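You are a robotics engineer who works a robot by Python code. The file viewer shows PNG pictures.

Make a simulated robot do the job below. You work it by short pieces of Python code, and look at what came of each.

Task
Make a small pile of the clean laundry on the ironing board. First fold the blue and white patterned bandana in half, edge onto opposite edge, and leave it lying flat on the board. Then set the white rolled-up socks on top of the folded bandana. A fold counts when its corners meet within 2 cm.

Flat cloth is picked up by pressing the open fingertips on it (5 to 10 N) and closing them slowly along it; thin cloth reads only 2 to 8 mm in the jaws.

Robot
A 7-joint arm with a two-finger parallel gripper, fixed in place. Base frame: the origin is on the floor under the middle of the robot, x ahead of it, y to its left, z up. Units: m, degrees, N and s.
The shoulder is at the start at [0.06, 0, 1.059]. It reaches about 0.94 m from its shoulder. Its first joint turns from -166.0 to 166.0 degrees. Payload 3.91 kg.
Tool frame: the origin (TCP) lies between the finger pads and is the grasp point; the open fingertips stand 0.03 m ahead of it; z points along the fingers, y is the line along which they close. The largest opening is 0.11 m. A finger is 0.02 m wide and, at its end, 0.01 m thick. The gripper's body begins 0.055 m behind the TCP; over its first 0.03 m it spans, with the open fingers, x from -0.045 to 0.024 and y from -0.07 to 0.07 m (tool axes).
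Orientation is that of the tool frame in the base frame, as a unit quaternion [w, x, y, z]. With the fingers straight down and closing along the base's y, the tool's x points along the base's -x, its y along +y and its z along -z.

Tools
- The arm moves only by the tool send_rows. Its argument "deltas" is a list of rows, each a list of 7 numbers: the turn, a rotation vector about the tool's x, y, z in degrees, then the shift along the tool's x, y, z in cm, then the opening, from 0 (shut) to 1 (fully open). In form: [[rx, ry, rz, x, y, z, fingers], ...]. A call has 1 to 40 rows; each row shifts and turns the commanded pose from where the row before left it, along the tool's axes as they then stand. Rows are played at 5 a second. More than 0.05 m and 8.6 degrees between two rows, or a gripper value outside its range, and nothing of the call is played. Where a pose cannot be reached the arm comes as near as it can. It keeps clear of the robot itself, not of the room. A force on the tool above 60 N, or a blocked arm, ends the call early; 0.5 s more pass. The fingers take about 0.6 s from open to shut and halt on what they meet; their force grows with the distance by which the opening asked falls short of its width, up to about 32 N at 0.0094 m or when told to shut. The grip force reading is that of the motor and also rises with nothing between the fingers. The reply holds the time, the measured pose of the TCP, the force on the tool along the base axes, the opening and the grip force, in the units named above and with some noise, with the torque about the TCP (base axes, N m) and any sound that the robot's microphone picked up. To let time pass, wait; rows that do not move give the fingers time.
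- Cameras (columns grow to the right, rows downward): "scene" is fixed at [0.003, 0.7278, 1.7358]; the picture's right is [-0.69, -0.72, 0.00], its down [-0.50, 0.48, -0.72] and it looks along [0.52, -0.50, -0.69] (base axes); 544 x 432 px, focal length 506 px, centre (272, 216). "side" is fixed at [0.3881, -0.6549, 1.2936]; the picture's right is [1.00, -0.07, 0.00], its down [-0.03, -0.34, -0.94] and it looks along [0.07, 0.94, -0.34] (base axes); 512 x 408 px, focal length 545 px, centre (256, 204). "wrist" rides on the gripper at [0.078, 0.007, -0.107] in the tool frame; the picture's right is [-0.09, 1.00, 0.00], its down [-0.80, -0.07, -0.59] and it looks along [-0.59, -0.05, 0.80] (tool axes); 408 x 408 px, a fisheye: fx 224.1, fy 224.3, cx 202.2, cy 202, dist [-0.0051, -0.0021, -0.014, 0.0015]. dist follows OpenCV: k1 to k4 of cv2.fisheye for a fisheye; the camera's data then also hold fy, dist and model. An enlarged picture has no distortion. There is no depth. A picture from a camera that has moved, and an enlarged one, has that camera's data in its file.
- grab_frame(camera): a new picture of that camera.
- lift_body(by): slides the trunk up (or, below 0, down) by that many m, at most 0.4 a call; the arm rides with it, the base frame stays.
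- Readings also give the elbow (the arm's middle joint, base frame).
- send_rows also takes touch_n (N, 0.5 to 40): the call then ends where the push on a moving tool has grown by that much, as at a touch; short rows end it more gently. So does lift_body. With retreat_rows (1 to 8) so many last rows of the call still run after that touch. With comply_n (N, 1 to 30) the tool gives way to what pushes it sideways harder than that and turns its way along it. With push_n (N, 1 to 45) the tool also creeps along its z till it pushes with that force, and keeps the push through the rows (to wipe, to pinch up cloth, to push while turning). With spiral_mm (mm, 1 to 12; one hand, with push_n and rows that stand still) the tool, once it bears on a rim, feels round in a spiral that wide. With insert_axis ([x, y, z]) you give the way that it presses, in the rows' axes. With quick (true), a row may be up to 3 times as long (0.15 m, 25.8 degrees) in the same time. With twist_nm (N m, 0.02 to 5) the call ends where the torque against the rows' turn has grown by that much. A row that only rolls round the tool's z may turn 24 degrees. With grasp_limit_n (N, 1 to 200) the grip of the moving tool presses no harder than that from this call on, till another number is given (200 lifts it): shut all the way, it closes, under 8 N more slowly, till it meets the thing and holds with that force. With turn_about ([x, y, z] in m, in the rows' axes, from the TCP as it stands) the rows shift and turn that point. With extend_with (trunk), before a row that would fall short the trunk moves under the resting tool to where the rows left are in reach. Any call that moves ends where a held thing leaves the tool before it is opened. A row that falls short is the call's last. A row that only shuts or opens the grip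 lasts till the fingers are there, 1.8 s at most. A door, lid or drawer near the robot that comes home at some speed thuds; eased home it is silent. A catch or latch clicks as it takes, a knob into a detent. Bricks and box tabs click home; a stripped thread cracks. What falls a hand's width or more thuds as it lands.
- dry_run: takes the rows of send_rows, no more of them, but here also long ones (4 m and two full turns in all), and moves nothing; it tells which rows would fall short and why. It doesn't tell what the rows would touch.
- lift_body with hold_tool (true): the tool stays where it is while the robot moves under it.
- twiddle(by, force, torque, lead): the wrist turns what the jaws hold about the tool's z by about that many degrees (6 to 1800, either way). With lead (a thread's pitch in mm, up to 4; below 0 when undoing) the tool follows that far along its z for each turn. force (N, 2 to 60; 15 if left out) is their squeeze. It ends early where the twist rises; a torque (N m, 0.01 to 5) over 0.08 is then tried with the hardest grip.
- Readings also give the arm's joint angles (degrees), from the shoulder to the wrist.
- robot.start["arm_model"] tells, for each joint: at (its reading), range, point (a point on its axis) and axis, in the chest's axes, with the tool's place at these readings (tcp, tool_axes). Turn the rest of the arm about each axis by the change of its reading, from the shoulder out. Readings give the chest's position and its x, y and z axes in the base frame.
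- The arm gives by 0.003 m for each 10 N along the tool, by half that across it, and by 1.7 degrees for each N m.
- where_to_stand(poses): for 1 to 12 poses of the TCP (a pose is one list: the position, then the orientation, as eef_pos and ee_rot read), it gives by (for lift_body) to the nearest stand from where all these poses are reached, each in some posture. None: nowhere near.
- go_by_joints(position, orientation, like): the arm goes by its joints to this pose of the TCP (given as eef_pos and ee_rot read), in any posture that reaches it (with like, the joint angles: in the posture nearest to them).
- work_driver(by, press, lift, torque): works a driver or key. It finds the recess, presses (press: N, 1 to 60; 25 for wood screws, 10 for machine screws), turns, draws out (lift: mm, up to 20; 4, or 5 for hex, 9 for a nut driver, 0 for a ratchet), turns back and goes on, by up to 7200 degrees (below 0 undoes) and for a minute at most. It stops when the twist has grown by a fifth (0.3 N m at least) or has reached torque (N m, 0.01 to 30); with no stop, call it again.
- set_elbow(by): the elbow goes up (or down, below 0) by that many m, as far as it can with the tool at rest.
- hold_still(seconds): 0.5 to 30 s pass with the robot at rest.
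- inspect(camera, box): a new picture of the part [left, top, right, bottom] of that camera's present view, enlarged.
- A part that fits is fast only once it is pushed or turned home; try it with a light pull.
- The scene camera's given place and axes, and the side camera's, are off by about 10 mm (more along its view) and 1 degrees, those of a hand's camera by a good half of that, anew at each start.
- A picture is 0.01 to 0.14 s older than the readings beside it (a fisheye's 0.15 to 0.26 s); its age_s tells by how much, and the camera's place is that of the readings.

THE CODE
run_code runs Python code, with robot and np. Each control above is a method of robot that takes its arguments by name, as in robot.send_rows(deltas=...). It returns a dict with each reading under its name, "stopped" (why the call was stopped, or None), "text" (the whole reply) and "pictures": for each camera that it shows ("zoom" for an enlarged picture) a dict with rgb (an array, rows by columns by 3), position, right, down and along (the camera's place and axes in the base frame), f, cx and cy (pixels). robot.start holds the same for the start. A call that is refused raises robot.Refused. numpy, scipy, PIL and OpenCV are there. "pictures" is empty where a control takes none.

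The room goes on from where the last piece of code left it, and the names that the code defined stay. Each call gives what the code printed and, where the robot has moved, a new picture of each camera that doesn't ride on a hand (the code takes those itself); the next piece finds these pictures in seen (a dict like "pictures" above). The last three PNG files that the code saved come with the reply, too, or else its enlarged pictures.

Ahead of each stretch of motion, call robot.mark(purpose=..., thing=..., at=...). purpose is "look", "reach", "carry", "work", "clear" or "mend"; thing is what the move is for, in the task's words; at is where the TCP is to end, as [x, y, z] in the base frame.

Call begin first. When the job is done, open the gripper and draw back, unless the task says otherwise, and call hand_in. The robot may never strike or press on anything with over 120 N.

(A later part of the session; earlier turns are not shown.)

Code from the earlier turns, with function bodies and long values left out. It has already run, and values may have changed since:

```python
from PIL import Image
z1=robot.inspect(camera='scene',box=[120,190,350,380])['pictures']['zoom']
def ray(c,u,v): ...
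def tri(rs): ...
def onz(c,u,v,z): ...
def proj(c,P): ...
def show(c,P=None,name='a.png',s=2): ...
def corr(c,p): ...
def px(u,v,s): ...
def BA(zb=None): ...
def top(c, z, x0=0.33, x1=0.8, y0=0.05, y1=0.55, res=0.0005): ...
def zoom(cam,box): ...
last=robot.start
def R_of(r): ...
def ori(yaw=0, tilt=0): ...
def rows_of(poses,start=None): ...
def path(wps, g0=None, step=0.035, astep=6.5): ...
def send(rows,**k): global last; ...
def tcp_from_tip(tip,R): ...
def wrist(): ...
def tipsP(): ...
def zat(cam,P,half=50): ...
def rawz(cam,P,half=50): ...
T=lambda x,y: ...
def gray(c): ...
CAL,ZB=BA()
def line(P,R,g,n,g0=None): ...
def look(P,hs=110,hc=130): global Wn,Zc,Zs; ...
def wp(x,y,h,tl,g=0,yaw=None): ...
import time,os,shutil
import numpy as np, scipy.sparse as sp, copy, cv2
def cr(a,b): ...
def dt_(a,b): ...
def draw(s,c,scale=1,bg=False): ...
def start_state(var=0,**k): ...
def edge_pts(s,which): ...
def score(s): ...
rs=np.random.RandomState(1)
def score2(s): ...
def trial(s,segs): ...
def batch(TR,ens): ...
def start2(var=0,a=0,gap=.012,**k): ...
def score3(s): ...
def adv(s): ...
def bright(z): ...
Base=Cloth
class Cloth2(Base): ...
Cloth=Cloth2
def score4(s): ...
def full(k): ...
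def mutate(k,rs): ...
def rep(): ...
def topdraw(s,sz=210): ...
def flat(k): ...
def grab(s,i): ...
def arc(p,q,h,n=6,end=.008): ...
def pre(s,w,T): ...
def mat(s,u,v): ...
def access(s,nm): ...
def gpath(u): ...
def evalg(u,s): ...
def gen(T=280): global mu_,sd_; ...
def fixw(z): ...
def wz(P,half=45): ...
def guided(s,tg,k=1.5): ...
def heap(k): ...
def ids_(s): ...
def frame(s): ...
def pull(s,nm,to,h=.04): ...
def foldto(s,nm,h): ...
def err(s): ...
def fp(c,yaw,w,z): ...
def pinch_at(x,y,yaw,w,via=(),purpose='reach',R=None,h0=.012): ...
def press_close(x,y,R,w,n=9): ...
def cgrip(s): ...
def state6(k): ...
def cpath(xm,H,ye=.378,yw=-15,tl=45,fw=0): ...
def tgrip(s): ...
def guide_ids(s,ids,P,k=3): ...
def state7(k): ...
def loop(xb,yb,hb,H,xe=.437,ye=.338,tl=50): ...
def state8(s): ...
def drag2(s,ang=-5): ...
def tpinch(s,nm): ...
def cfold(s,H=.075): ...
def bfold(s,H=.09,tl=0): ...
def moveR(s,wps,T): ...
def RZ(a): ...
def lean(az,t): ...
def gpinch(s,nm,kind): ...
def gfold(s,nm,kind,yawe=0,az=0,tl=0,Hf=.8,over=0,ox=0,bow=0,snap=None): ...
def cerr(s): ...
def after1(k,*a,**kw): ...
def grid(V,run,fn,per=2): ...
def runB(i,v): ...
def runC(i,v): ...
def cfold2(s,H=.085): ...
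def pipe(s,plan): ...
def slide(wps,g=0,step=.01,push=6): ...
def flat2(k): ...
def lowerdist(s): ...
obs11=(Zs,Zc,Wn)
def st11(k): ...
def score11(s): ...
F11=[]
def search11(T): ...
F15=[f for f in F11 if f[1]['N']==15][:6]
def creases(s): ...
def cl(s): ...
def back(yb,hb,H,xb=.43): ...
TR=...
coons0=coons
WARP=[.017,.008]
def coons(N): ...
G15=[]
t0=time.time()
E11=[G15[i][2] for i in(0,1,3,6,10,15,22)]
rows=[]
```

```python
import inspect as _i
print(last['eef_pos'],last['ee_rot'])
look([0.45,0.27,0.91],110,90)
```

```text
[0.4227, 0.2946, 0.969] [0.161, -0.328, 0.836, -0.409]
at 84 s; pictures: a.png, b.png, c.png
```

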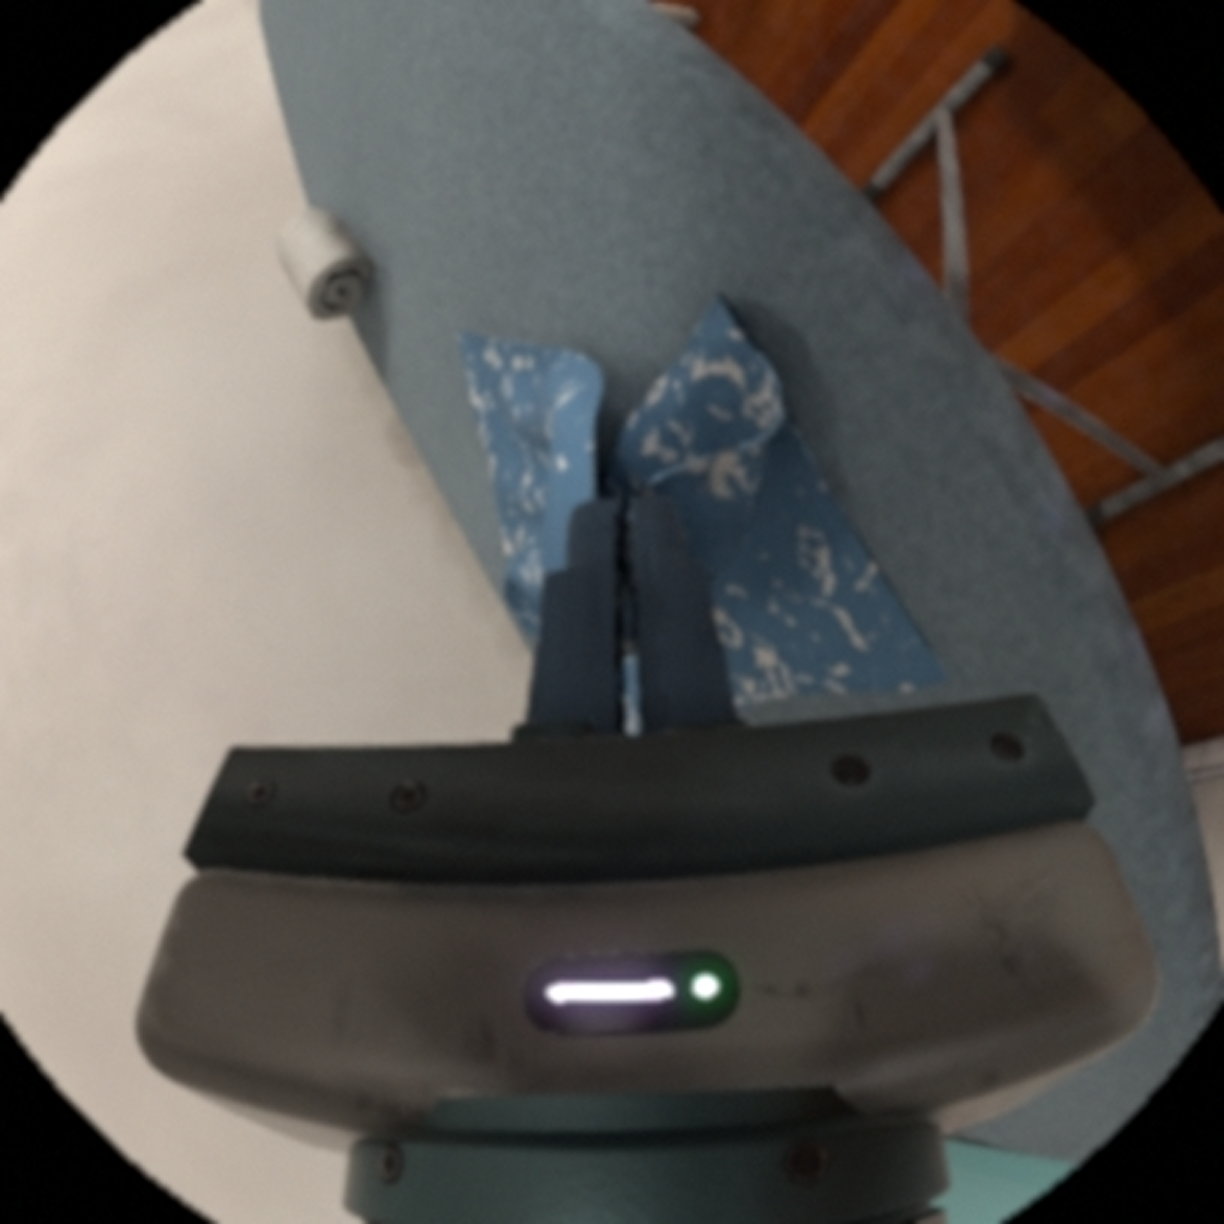

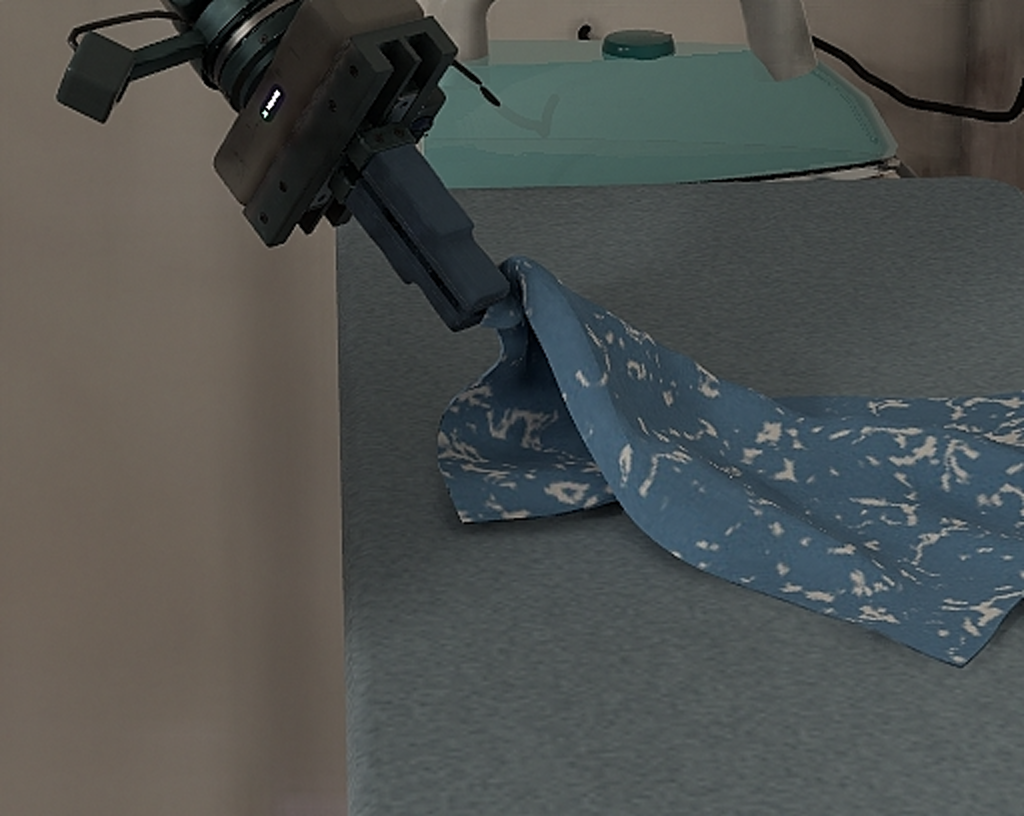

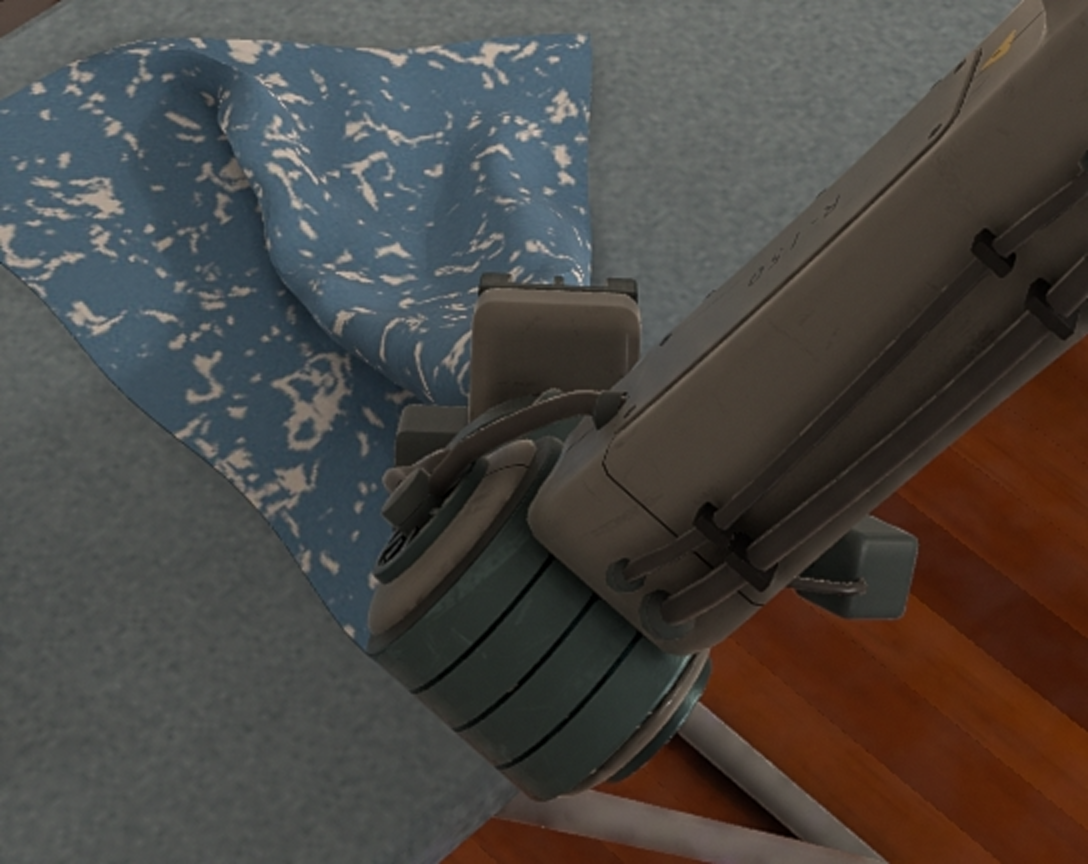

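```python
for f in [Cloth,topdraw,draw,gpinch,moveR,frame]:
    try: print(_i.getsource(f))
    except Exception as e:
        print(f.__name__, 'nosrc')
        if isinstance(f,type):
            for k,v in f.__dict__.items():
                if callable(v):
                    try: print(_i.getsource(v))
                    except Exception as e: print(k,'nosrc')
print(len(E11),[(s.N,cl(s)) for s in E11], len(G15), len(F11))
import time
Z=wz([0.435,0.25,0.92],60);show(Z,None,'a.png',2.5)
Z2=zat('side',[0.445,0.25,0.925],42);show(Z2,None,'b.png')
```

```text
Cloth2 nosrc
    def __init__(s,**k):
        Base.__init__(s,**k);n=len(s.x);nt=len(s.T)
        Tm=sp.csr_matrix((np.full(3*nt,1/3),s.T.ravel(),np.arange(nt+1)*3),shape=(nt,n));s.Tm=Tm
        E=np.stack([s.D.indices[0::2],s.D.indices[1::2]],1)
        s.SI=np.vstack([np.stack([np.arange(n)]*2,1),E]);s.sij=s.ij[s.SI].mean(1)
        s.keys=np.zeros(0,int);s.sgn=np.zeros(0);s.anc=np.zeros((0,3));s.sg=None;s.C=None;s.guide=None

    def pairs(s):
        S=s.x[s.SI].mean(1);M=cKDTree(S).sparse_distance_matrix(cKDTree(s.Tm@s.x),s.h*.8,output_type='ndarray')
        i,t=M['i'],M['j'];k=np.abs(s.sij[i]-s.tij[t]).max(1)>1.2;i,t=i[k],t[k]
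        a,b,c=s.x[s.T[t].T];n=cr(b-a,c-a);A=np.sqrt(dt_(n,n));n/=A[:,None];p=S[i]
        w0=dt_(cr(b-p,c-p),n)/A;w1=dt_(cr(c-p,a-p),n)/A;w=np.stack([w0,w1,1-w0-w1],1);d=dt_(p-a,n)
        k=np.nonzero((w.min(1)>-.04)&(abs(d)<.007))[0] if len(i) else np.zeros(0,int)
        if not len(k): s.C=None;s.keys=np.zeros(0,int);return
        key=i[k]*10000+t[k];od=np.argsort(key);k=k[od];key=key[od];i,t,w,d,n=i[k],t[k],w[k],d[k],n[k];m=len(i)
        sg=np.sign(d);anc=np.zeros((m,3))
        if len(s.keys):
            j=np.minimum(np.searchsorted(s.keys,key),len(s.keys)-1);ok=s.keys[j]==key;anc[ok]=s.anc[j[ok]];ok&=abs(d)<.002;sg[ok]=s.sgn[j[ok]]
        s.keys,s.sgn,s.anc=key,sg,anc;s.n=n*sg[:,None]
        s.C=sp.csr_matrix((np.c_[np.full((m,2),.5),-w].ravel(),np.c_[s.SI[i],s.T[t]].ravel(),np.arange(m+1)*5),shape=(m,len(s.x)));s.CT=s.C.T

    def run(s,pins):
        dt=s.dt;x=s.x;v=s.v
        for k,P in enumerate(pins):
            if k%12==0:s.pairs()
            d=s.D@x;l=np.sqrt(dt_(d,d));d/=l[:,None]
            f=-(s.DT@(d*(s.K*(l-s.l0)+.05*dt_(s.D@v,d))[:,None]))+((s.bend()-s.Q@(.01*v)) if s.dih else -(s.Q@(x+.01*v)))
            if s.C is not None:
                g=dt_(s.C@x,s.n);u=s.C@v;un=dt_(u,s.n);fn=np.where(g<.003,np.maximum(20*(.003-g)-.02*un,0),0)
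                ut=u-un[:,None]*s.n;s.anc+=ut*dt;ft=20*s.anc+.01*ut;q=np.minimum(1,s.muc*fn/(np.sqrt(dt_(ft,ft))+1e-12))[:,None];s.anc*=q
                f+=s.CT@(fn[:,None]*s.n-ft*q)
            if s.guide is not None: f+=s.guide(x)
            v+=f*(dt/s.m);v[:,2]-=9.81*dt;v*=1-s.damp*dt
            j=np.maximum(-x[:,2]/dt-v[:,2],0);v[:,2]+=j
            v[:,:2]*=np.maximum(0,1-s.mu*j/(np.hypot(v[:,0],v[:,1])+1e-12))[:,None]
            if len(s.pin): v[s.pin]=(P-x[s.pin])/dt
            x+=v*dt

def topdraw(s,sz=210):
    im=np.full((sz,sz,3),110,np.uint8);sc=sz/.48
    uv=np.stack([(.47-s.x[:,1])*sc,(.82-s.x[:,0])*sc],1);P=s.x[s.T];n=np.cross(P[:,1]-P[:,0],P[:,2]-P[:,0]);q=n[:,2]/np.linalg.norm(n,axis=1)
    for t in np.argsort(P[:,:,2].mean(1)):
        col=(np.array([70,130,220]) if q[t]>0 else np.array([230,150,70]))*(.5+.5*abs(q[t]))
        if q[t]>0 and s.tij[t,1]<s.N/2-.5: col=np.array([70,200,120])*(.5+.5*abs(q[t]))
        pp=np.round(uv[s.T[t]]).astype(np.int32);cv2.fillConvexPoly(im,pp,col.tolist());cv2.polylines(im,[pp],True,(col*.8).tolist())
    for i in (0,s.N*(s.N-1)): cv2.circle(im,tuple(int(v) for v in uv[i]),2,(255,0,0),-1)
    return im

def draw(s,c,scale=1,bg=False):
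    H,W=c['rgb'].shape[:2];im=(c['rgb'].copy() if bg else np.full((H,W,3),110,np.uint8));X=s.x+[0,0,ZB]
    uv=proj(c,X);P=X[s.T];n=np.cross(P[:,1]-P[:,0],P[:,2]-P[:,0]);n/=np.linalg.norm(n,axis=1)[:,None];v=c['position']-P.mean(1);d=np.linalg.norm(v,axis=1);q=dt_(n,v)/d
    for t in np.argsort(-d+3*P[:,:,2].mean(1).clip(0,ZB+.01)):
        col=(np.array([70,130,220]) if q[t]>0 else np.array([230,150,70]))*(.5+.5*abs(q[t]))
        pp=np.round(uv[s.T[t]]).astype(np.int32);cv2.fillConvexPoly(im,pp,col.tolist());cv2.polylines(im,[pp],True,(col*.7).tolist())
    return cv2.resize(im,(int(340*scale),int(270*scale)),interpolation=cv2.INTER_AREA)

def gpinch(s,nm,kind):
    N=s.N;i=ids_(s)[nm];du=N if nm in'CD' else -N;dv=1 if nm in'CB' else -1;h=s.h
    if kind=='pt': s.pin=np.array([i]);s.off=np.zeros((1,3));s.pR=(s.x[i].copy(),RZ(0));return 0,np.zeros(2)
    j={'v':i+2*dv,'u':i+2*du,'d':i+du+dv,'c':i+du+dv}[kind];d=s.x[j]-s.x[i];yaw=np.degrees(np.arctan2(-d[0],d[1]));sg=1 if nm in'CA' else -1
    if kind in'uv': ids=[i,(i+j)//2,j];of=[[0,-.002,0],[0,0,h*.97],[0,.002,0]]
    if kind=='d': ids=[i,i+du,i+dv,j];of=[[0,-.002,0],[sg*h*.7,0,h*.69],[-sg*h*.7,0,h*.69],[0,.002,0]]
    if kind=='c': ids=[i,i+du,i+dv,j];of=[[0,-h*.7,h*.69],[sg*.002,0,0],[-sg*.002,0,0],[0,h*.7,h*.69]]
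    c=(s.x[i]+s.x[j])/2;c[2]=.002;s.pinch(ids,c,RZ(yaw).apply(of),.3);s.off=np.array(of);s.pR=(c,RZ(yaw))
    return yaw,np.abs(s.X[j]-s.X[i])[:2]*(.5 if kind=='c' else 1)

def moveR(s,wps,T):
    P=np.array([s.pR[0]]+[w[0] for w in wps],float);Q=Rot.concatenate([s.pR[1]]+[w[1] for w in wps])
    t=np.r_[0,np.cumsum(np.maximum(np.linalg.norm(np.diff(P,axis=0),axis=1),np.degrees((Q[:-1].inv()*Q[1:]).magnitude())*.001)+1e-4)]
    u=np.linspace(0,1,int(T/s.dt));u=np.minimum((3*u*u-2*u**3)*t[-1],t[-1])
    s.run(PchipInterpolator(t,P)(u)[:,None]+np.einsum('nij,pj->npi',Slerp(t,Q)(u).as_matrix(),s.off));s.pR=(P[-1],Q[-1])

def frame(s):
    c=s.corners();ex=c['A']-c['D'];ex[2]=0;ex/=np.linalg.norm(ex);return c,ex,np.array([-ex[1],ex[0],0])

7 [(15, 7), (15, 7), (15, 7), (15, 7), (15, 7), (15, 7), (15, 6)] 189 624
at 84 s; pictures: a.png, b.png
```

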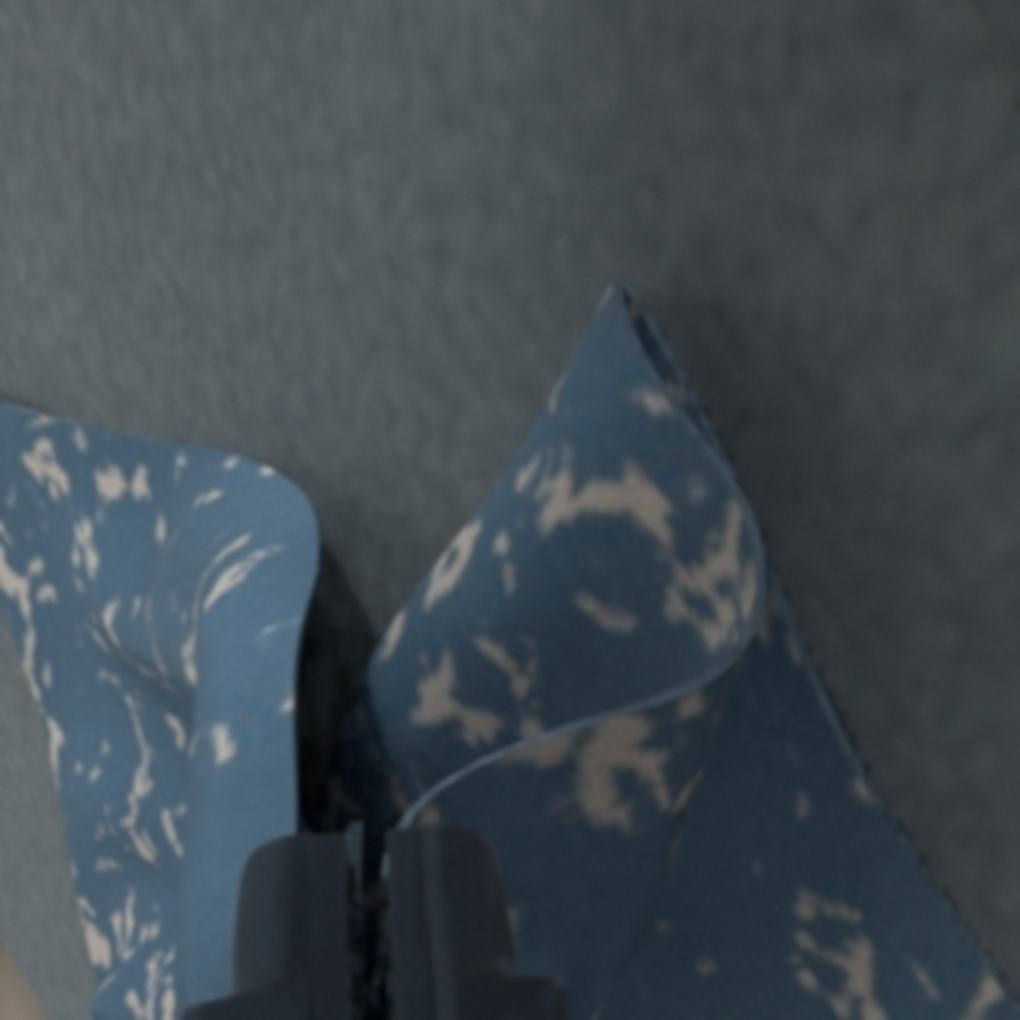

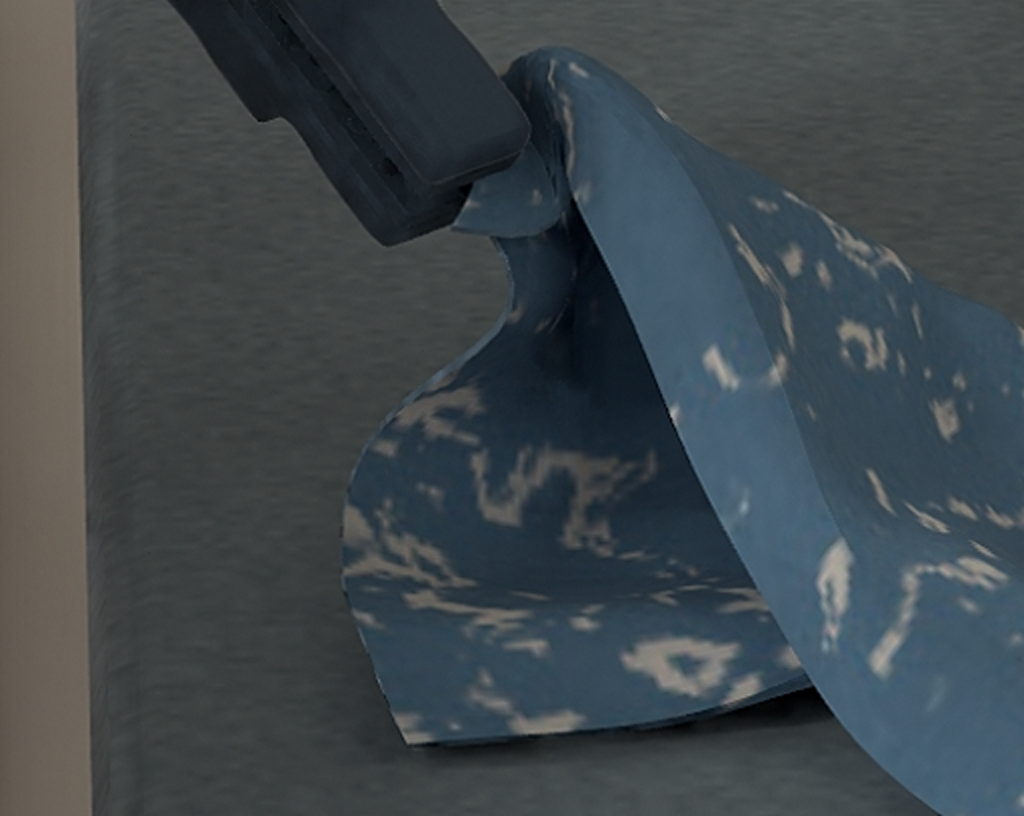

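```python
del G
_g=dict(globals())
print([(k,v['rgb'].shape,np.round(v['position'],2).tolist(),int(v['f'])) for k,v in _g.items() if isinstance(v,dict) and 'rgb' in v and 'along' in v and 'position' in v])
print([(k,v.shape) for k,v in _g.items() if isinstance(v,np.ndarray) and v.ndim==3 and v.shape[2]==3 and v.shape[0]>100])
print([k for k,v in _g.items() if callable(v) and not k.startswith('_')])
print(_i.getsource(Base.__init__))
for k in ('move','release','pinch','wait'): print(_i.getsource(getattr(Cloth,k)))
del _g
```

```text
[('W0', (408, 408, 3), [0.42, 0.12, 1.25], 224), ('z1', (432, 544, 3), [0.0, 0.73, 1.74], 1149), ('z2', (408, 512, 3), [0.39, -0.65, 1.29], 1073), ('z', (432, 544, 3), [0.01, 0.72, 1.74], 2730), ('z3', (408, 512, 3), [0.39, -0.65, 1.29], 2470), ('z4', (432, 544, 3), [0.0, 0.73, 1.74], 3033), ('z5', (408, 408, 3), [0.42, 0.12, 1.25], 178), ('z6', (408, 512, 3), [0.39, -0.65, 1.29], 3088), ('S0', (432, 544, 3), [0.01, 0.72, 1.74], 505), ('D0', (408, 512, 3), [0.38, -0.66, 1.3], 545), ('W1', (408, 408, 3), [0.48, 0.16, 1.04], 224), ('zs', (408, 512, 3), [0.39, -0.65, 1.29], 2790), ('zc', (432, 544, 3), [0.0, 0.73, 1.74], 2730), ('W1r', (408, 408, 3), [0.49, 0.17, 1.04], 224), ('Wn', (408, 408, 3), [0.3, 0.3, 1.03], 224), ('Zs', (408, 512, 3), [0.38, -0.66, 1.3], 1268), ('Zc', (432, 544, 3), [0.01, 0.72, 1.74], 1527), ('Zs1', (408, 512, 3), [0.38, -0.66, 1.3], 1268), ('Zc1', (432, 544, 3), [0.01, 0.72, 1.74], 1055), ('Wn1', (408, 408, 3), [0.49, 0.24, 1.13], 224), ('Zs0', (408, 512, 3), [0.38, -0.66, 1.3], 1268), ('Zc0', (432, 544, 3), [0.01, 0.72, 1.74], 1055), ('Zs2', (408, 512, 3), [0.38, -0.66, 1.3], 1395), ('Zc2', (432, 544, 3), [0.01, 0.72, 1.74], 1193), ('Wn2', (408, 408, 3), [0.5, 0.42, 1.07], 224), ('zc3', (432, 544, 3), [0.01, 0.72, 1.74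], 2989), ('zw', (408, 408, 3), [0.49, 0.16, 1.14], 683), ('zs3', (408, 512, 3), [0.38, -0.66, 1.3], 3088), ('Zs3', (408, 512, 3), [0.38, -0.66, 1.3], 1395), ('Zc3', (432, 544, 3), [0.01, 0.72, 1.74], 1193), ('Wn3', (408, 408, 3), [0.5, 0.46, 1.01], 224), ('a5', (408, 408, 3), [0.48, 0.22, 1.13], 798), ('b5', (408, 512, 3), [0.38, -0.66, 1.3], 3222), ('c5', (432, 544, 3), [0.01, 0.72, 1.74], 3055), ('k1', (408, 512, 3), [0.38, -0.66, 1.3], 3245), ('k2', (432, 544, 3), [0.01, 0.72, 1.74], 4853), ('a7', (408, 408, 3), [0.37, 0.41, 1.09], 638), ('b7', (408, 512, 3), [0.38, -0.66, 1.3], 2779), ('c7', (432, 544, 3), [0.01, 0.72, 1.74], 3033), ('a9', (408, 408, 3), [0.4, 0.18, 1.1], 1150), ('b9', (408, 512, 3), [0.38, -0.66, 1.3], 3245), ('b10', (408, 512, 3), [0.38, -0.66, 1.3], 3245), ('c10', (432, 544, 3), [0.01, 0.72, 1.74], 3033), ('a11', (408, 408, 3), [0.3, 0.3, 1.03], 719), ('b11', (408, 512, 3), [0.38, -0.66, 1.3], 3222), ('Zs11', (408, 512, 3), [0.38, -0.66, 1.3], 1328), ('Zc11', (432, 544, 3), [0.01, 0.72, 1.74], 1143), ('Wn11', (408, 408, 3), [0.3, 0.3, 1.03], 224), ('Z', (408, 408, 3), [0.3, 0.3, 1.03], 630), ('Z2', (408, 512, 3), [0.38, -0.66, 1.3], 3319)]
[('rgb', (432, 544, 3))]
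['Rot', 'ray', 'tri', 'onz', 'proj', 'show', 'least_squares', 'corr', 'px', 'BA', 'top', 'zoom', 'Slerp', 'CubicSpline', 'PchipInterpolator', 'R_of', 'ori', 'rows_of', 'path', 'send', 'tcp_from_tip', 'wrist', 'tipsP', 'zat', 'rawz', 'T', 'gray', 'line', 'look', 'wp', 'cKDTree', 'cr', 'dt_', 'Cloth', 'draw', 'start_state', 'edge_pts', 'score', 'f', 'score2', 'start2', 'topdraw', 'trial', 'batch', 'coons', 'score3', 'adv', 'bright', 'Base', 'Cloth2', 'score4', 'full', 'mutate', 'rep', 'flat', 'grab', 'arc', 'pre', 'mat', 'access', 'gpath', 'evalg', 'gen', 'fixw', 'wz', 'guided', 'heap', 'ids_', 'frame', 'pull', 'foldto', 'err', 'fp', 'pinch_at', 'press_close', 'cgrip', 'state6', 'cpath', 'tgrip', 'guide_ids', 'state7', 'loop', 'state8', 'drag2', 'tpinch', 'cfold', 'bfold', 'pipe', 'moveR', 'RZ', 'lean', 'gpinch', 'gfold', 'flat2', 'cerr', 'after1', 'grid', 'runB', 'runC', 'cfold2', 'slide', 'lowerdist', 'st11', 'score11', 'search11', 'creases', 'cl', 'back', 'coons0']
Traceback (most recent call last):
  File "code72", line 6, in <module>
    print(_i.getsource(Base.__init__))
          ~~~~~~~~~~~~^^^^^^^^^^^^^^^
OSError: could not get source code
at 84 s; pictures: none, as the robot has not moved
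```

```python
import inspect as _i
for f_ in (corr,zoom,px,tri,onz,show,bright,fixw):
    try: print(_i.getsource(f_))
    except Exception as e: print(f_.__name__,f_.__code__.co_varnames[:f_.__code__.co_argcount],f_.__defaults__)
c_=Base.__init__.__code__;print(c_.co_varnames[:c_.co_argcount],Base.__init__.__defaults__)
print([ {k:v for k,v in s.__dict__.items() if np.isscalar(v)} for s in E11[:2]]);print(G15[:3],F11[:2])
Image.fromarray(top(z1,ZB,.38,.78,.10,.52,.0004)).save('a.png')
Image.fromarray(top(Z,ZB+.002,.40,.52,.19,.38,.0002)).save('b.png')
Image.fromarray(top(Wn,ZB,.38,.78,.01,.43,.0004)).save('c.png')
```

```text
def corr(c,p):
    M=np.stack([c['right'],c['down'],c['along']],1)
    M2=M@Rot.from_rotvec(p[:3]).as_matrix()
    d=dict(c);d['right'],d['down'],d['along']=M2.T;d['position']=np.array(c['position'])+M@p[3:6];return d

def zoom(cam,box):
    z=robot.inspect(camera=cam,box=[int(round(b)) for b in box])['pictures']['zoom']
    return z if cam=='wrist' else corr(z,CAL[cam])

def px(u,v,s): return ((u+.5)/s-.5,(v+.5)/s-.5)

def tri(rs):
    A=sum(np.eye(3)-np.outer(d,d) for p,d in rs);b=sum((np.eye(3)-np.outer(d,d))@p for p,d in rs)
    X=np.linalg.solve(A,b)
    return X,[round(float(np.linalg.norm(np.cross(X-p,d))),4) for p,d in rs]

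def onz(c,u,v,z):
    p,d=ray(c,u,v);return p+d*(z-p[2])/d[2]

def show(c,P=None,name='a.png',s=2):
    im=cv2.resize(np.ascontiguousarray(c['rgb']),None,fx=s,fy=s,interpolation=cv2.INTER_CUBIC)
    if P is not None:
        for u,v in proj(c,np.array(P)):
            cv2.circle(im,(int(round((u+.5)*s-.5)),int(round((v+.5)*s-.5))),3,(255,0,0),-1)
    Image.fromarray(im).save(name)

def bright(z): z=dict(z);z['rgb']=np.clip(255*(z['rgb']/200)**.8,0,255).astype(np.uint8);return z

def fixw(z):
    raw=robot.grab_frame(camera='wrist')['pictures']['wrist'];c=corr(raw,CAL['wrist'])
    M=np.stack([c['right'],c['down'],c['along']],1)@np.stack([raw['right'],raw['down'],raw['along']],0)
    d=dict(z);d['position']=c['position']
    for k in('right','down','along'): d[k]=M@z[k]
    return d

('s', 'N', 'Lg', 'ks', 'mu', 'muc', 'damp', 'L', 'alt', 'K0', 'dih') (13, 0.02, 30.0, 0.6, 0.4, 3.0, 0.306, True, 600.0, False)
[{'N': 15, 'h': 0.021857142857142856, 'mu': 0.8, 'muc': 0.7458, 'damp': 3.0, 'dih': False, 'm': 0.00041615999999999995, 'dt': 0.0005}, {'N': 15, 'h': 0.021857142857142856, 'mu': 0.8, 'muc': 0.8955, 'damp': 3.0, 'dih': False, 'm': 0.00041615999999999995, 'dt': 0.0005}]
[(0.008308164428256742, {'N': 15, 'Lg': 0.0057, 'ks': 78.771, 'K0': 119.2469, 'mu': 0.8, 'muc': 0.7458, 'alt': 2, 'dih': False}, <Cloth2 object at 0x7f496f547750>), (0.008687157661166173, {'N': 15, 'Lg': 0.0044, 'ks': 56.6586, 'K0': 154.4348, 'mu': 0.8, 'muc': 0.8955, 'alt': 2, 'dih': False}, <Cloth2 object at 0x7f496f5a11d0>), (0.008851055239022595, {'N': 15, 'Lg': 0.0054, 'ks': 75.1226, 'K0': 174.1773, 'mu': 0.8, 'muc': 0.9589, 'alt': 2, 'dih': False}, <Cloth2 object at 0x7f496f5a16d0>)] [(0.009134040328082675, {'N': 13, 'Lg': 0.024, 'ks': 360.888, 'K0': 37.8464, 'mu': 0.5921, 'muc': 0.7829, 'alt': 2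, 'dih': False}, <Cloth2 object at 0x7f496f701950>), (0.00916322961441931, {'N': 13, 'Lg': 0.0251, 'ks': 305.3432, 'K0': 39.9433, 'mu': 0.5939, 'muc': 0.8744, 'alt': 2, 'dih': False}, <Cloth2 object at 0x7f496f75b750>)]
at 84 s; pictures: a.png, b.png, c.png
```

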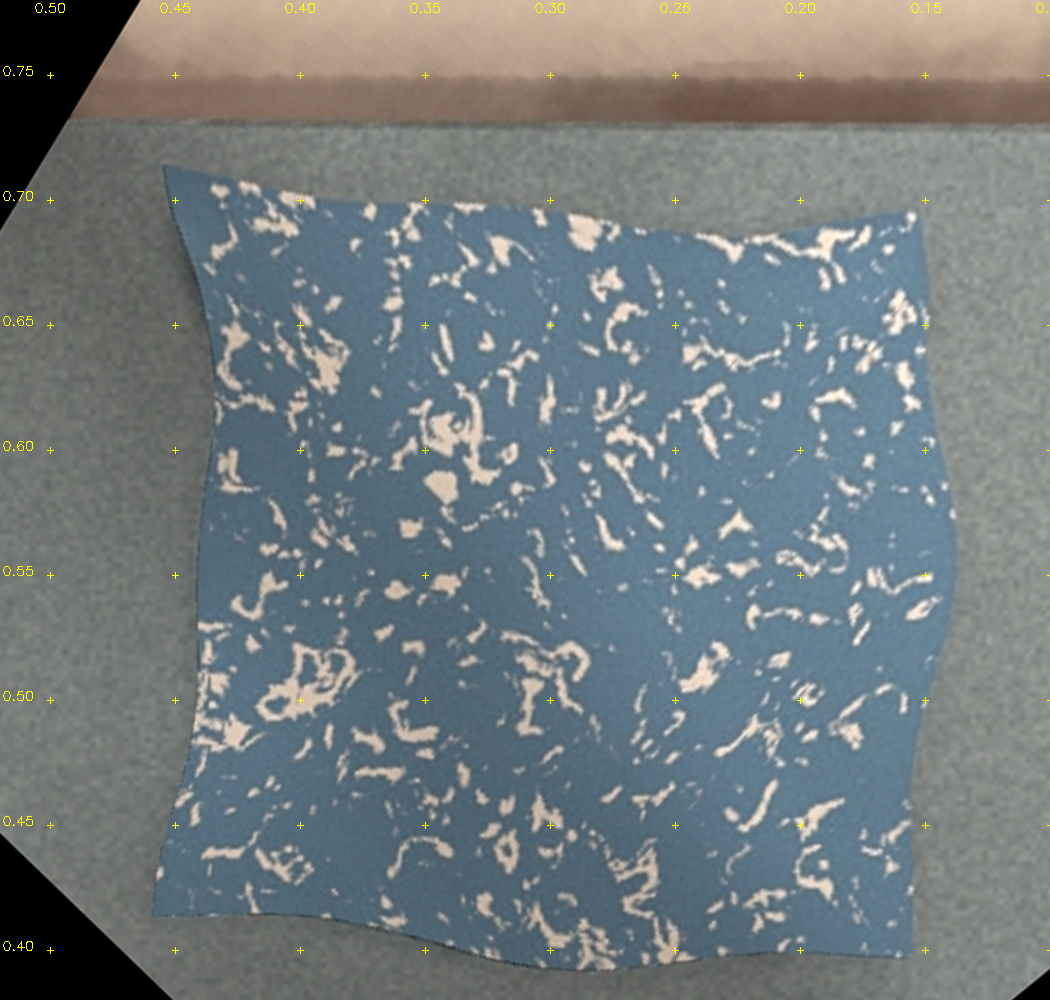

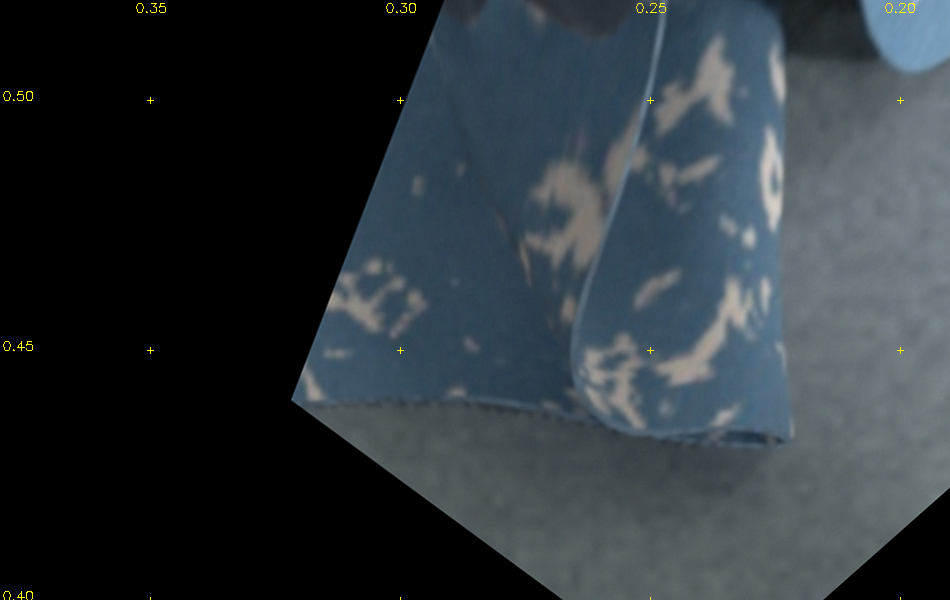

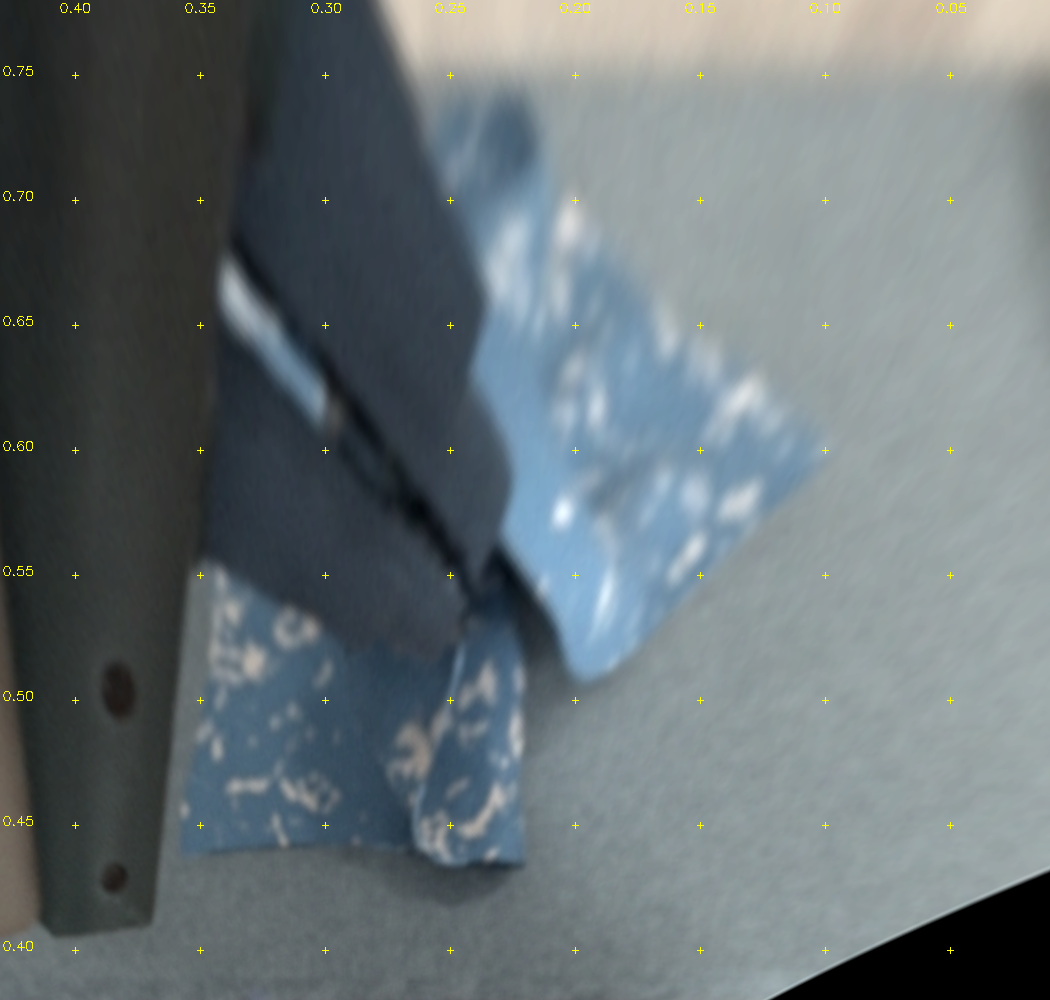

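```python
t0=time.time()
def st12(k,H=.122):
    s=Cloth(**k);N=s.N;h=s.h;s.x[:]=RZ(.6).apply(s.x-s.x[-1])+[.7415,.3635-.006,0];s.x[:,2]+=np.random.RandomState(0).rand(N*N)*2e-4
    s.pinch([0,1,2],[.437,.104,.004],[[-.009,-.002,-.002],[-.003,0,h*.9],[0,.003,-.002]],.4)
    s.move([(.43,.112,.032,0,0),(.431,.15,.085,14,12),(.435,.214,H,34,28),(.439,.28,.08,52,43)],2.2);s.wait(.2);return s
E12=[st12(G15[i][1]) for i in (0,1,2,5)]+[st12(dict(F11[0][1],N=15))]
print([cl(s) for s in E12],time.time()-t0)
Image.fromarray(np.vstack([np.hstack([topdraw(s) for s in E12]),np.hstack([cv2.resize(draw(s,Zs),(210,167)) for s in E12]),np.hstack([cv2.resize(draw(s,Zc),(210,167)) for s in E12])])).save('c.png')
def fw(H=.07,ye=.312): return [(.433,.205,H,34,28),(.437,.262,H*.68,50,42),(.438,ye,.014,55,45)]
TR={'hi':[([(.437,.235,.112,40,35),(.433,.18,.118,25,20),(.43,.155,.08,18,15)],1.4),(fw(),1.6)],
'mid':[([(.437,.22,.10,35,30),(.433,.16,.095,20,15),(.43,.135,.06,10,8)],1.4),(fw(),1.6)],
'far':[([(.437,.22,.10,35,30),(.433,.15,.08,15,12),(.43,.11,.035,0,0)],1.5),([(.431,.15,.06,14,12)]+fw(),1.8)]}
rows=[]
for n,sg in TR.items():
    r=[trial(s,sg) for s in E12];print(n,[(cl(s),int(1000*e[0])) for s,e in r],time.time()-t0)
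    im=np.hstack([topdraw(s) for s,_ in r]);cv2.putText(im,n,(2,14),0,.5,(255,255,255));rows.append(im)
Image.fromarray(np.vstack(rows)).save('a.png')
```

```text
[7, 7, 7, 7, 6] 5.04800009727478
hi [(7, 46), (7, 47), (7, 47), (7, 30), (6, 64)] 13.587108373641968
mid [(6, 73), (6, 65), (7, 49), (7, 46), (6, 64)] 22.125672340393066
far [(7, 51), (7, 41), (6, 66), (7, 51), (6, 58)] 31.110580444335938
at 84 s; pictures: c.png, a.png
```

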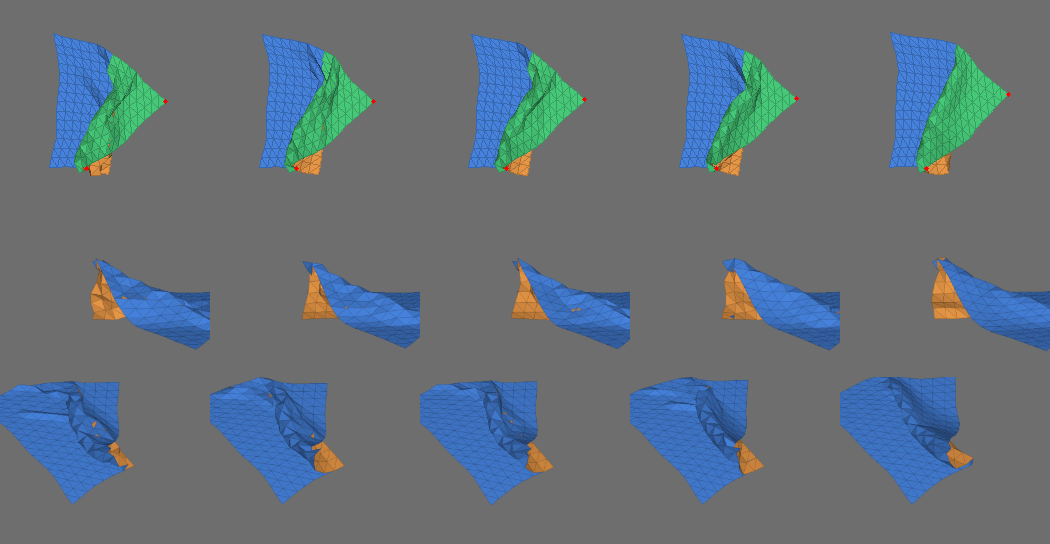

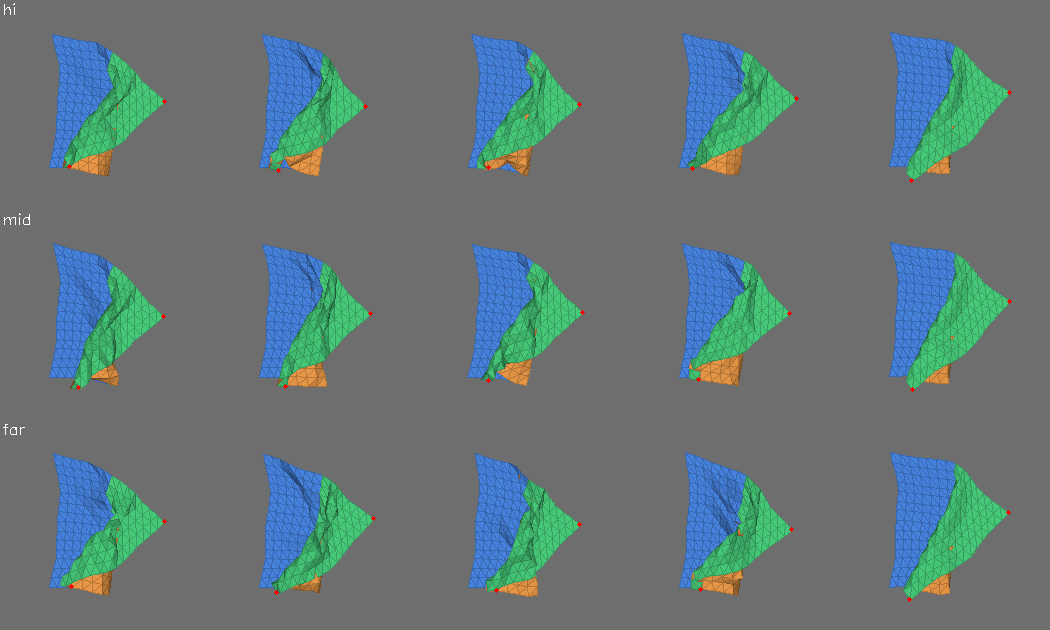

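```python
ws=[wp(.437,.228,.102,38,0,33),wp(.433,.172,.103,24,0,20),wp(.431,.143,.070,16,0,14)]
r=rows_of(path(ws,g0=0,step=.022,astep=7));t=robot.dry_run(deltas=r)['text'];print(len(r),t)
assert 'every row' in t
robot.mark(purpose='mend',thing='blue and white patterned bandana',at=[float(v) for v in ws[-1][0]])
send(r)
look([0.47,0.22,0.91],75,100)
Z=wz([0.435,0.21,0.90],70);show(Z,None,'a.png',2.5)
```

```text
10 every row is in reach
{'stopped': None, 'clock': 86.1, 'eef_pos': [0.4292, 0.1518, 0.9787], 'ee_rot': [0.017, -0.121, 0.983, -0.138], 'force': [0.5, -0.5, -0.2], 'wrist_torque': [0.0, -0.02, 0.03], 'grip_width': 0.0026, 'finger_force': 32.5}
at 86 s; pictures: scene, side, b.png, c.png, a.png
```

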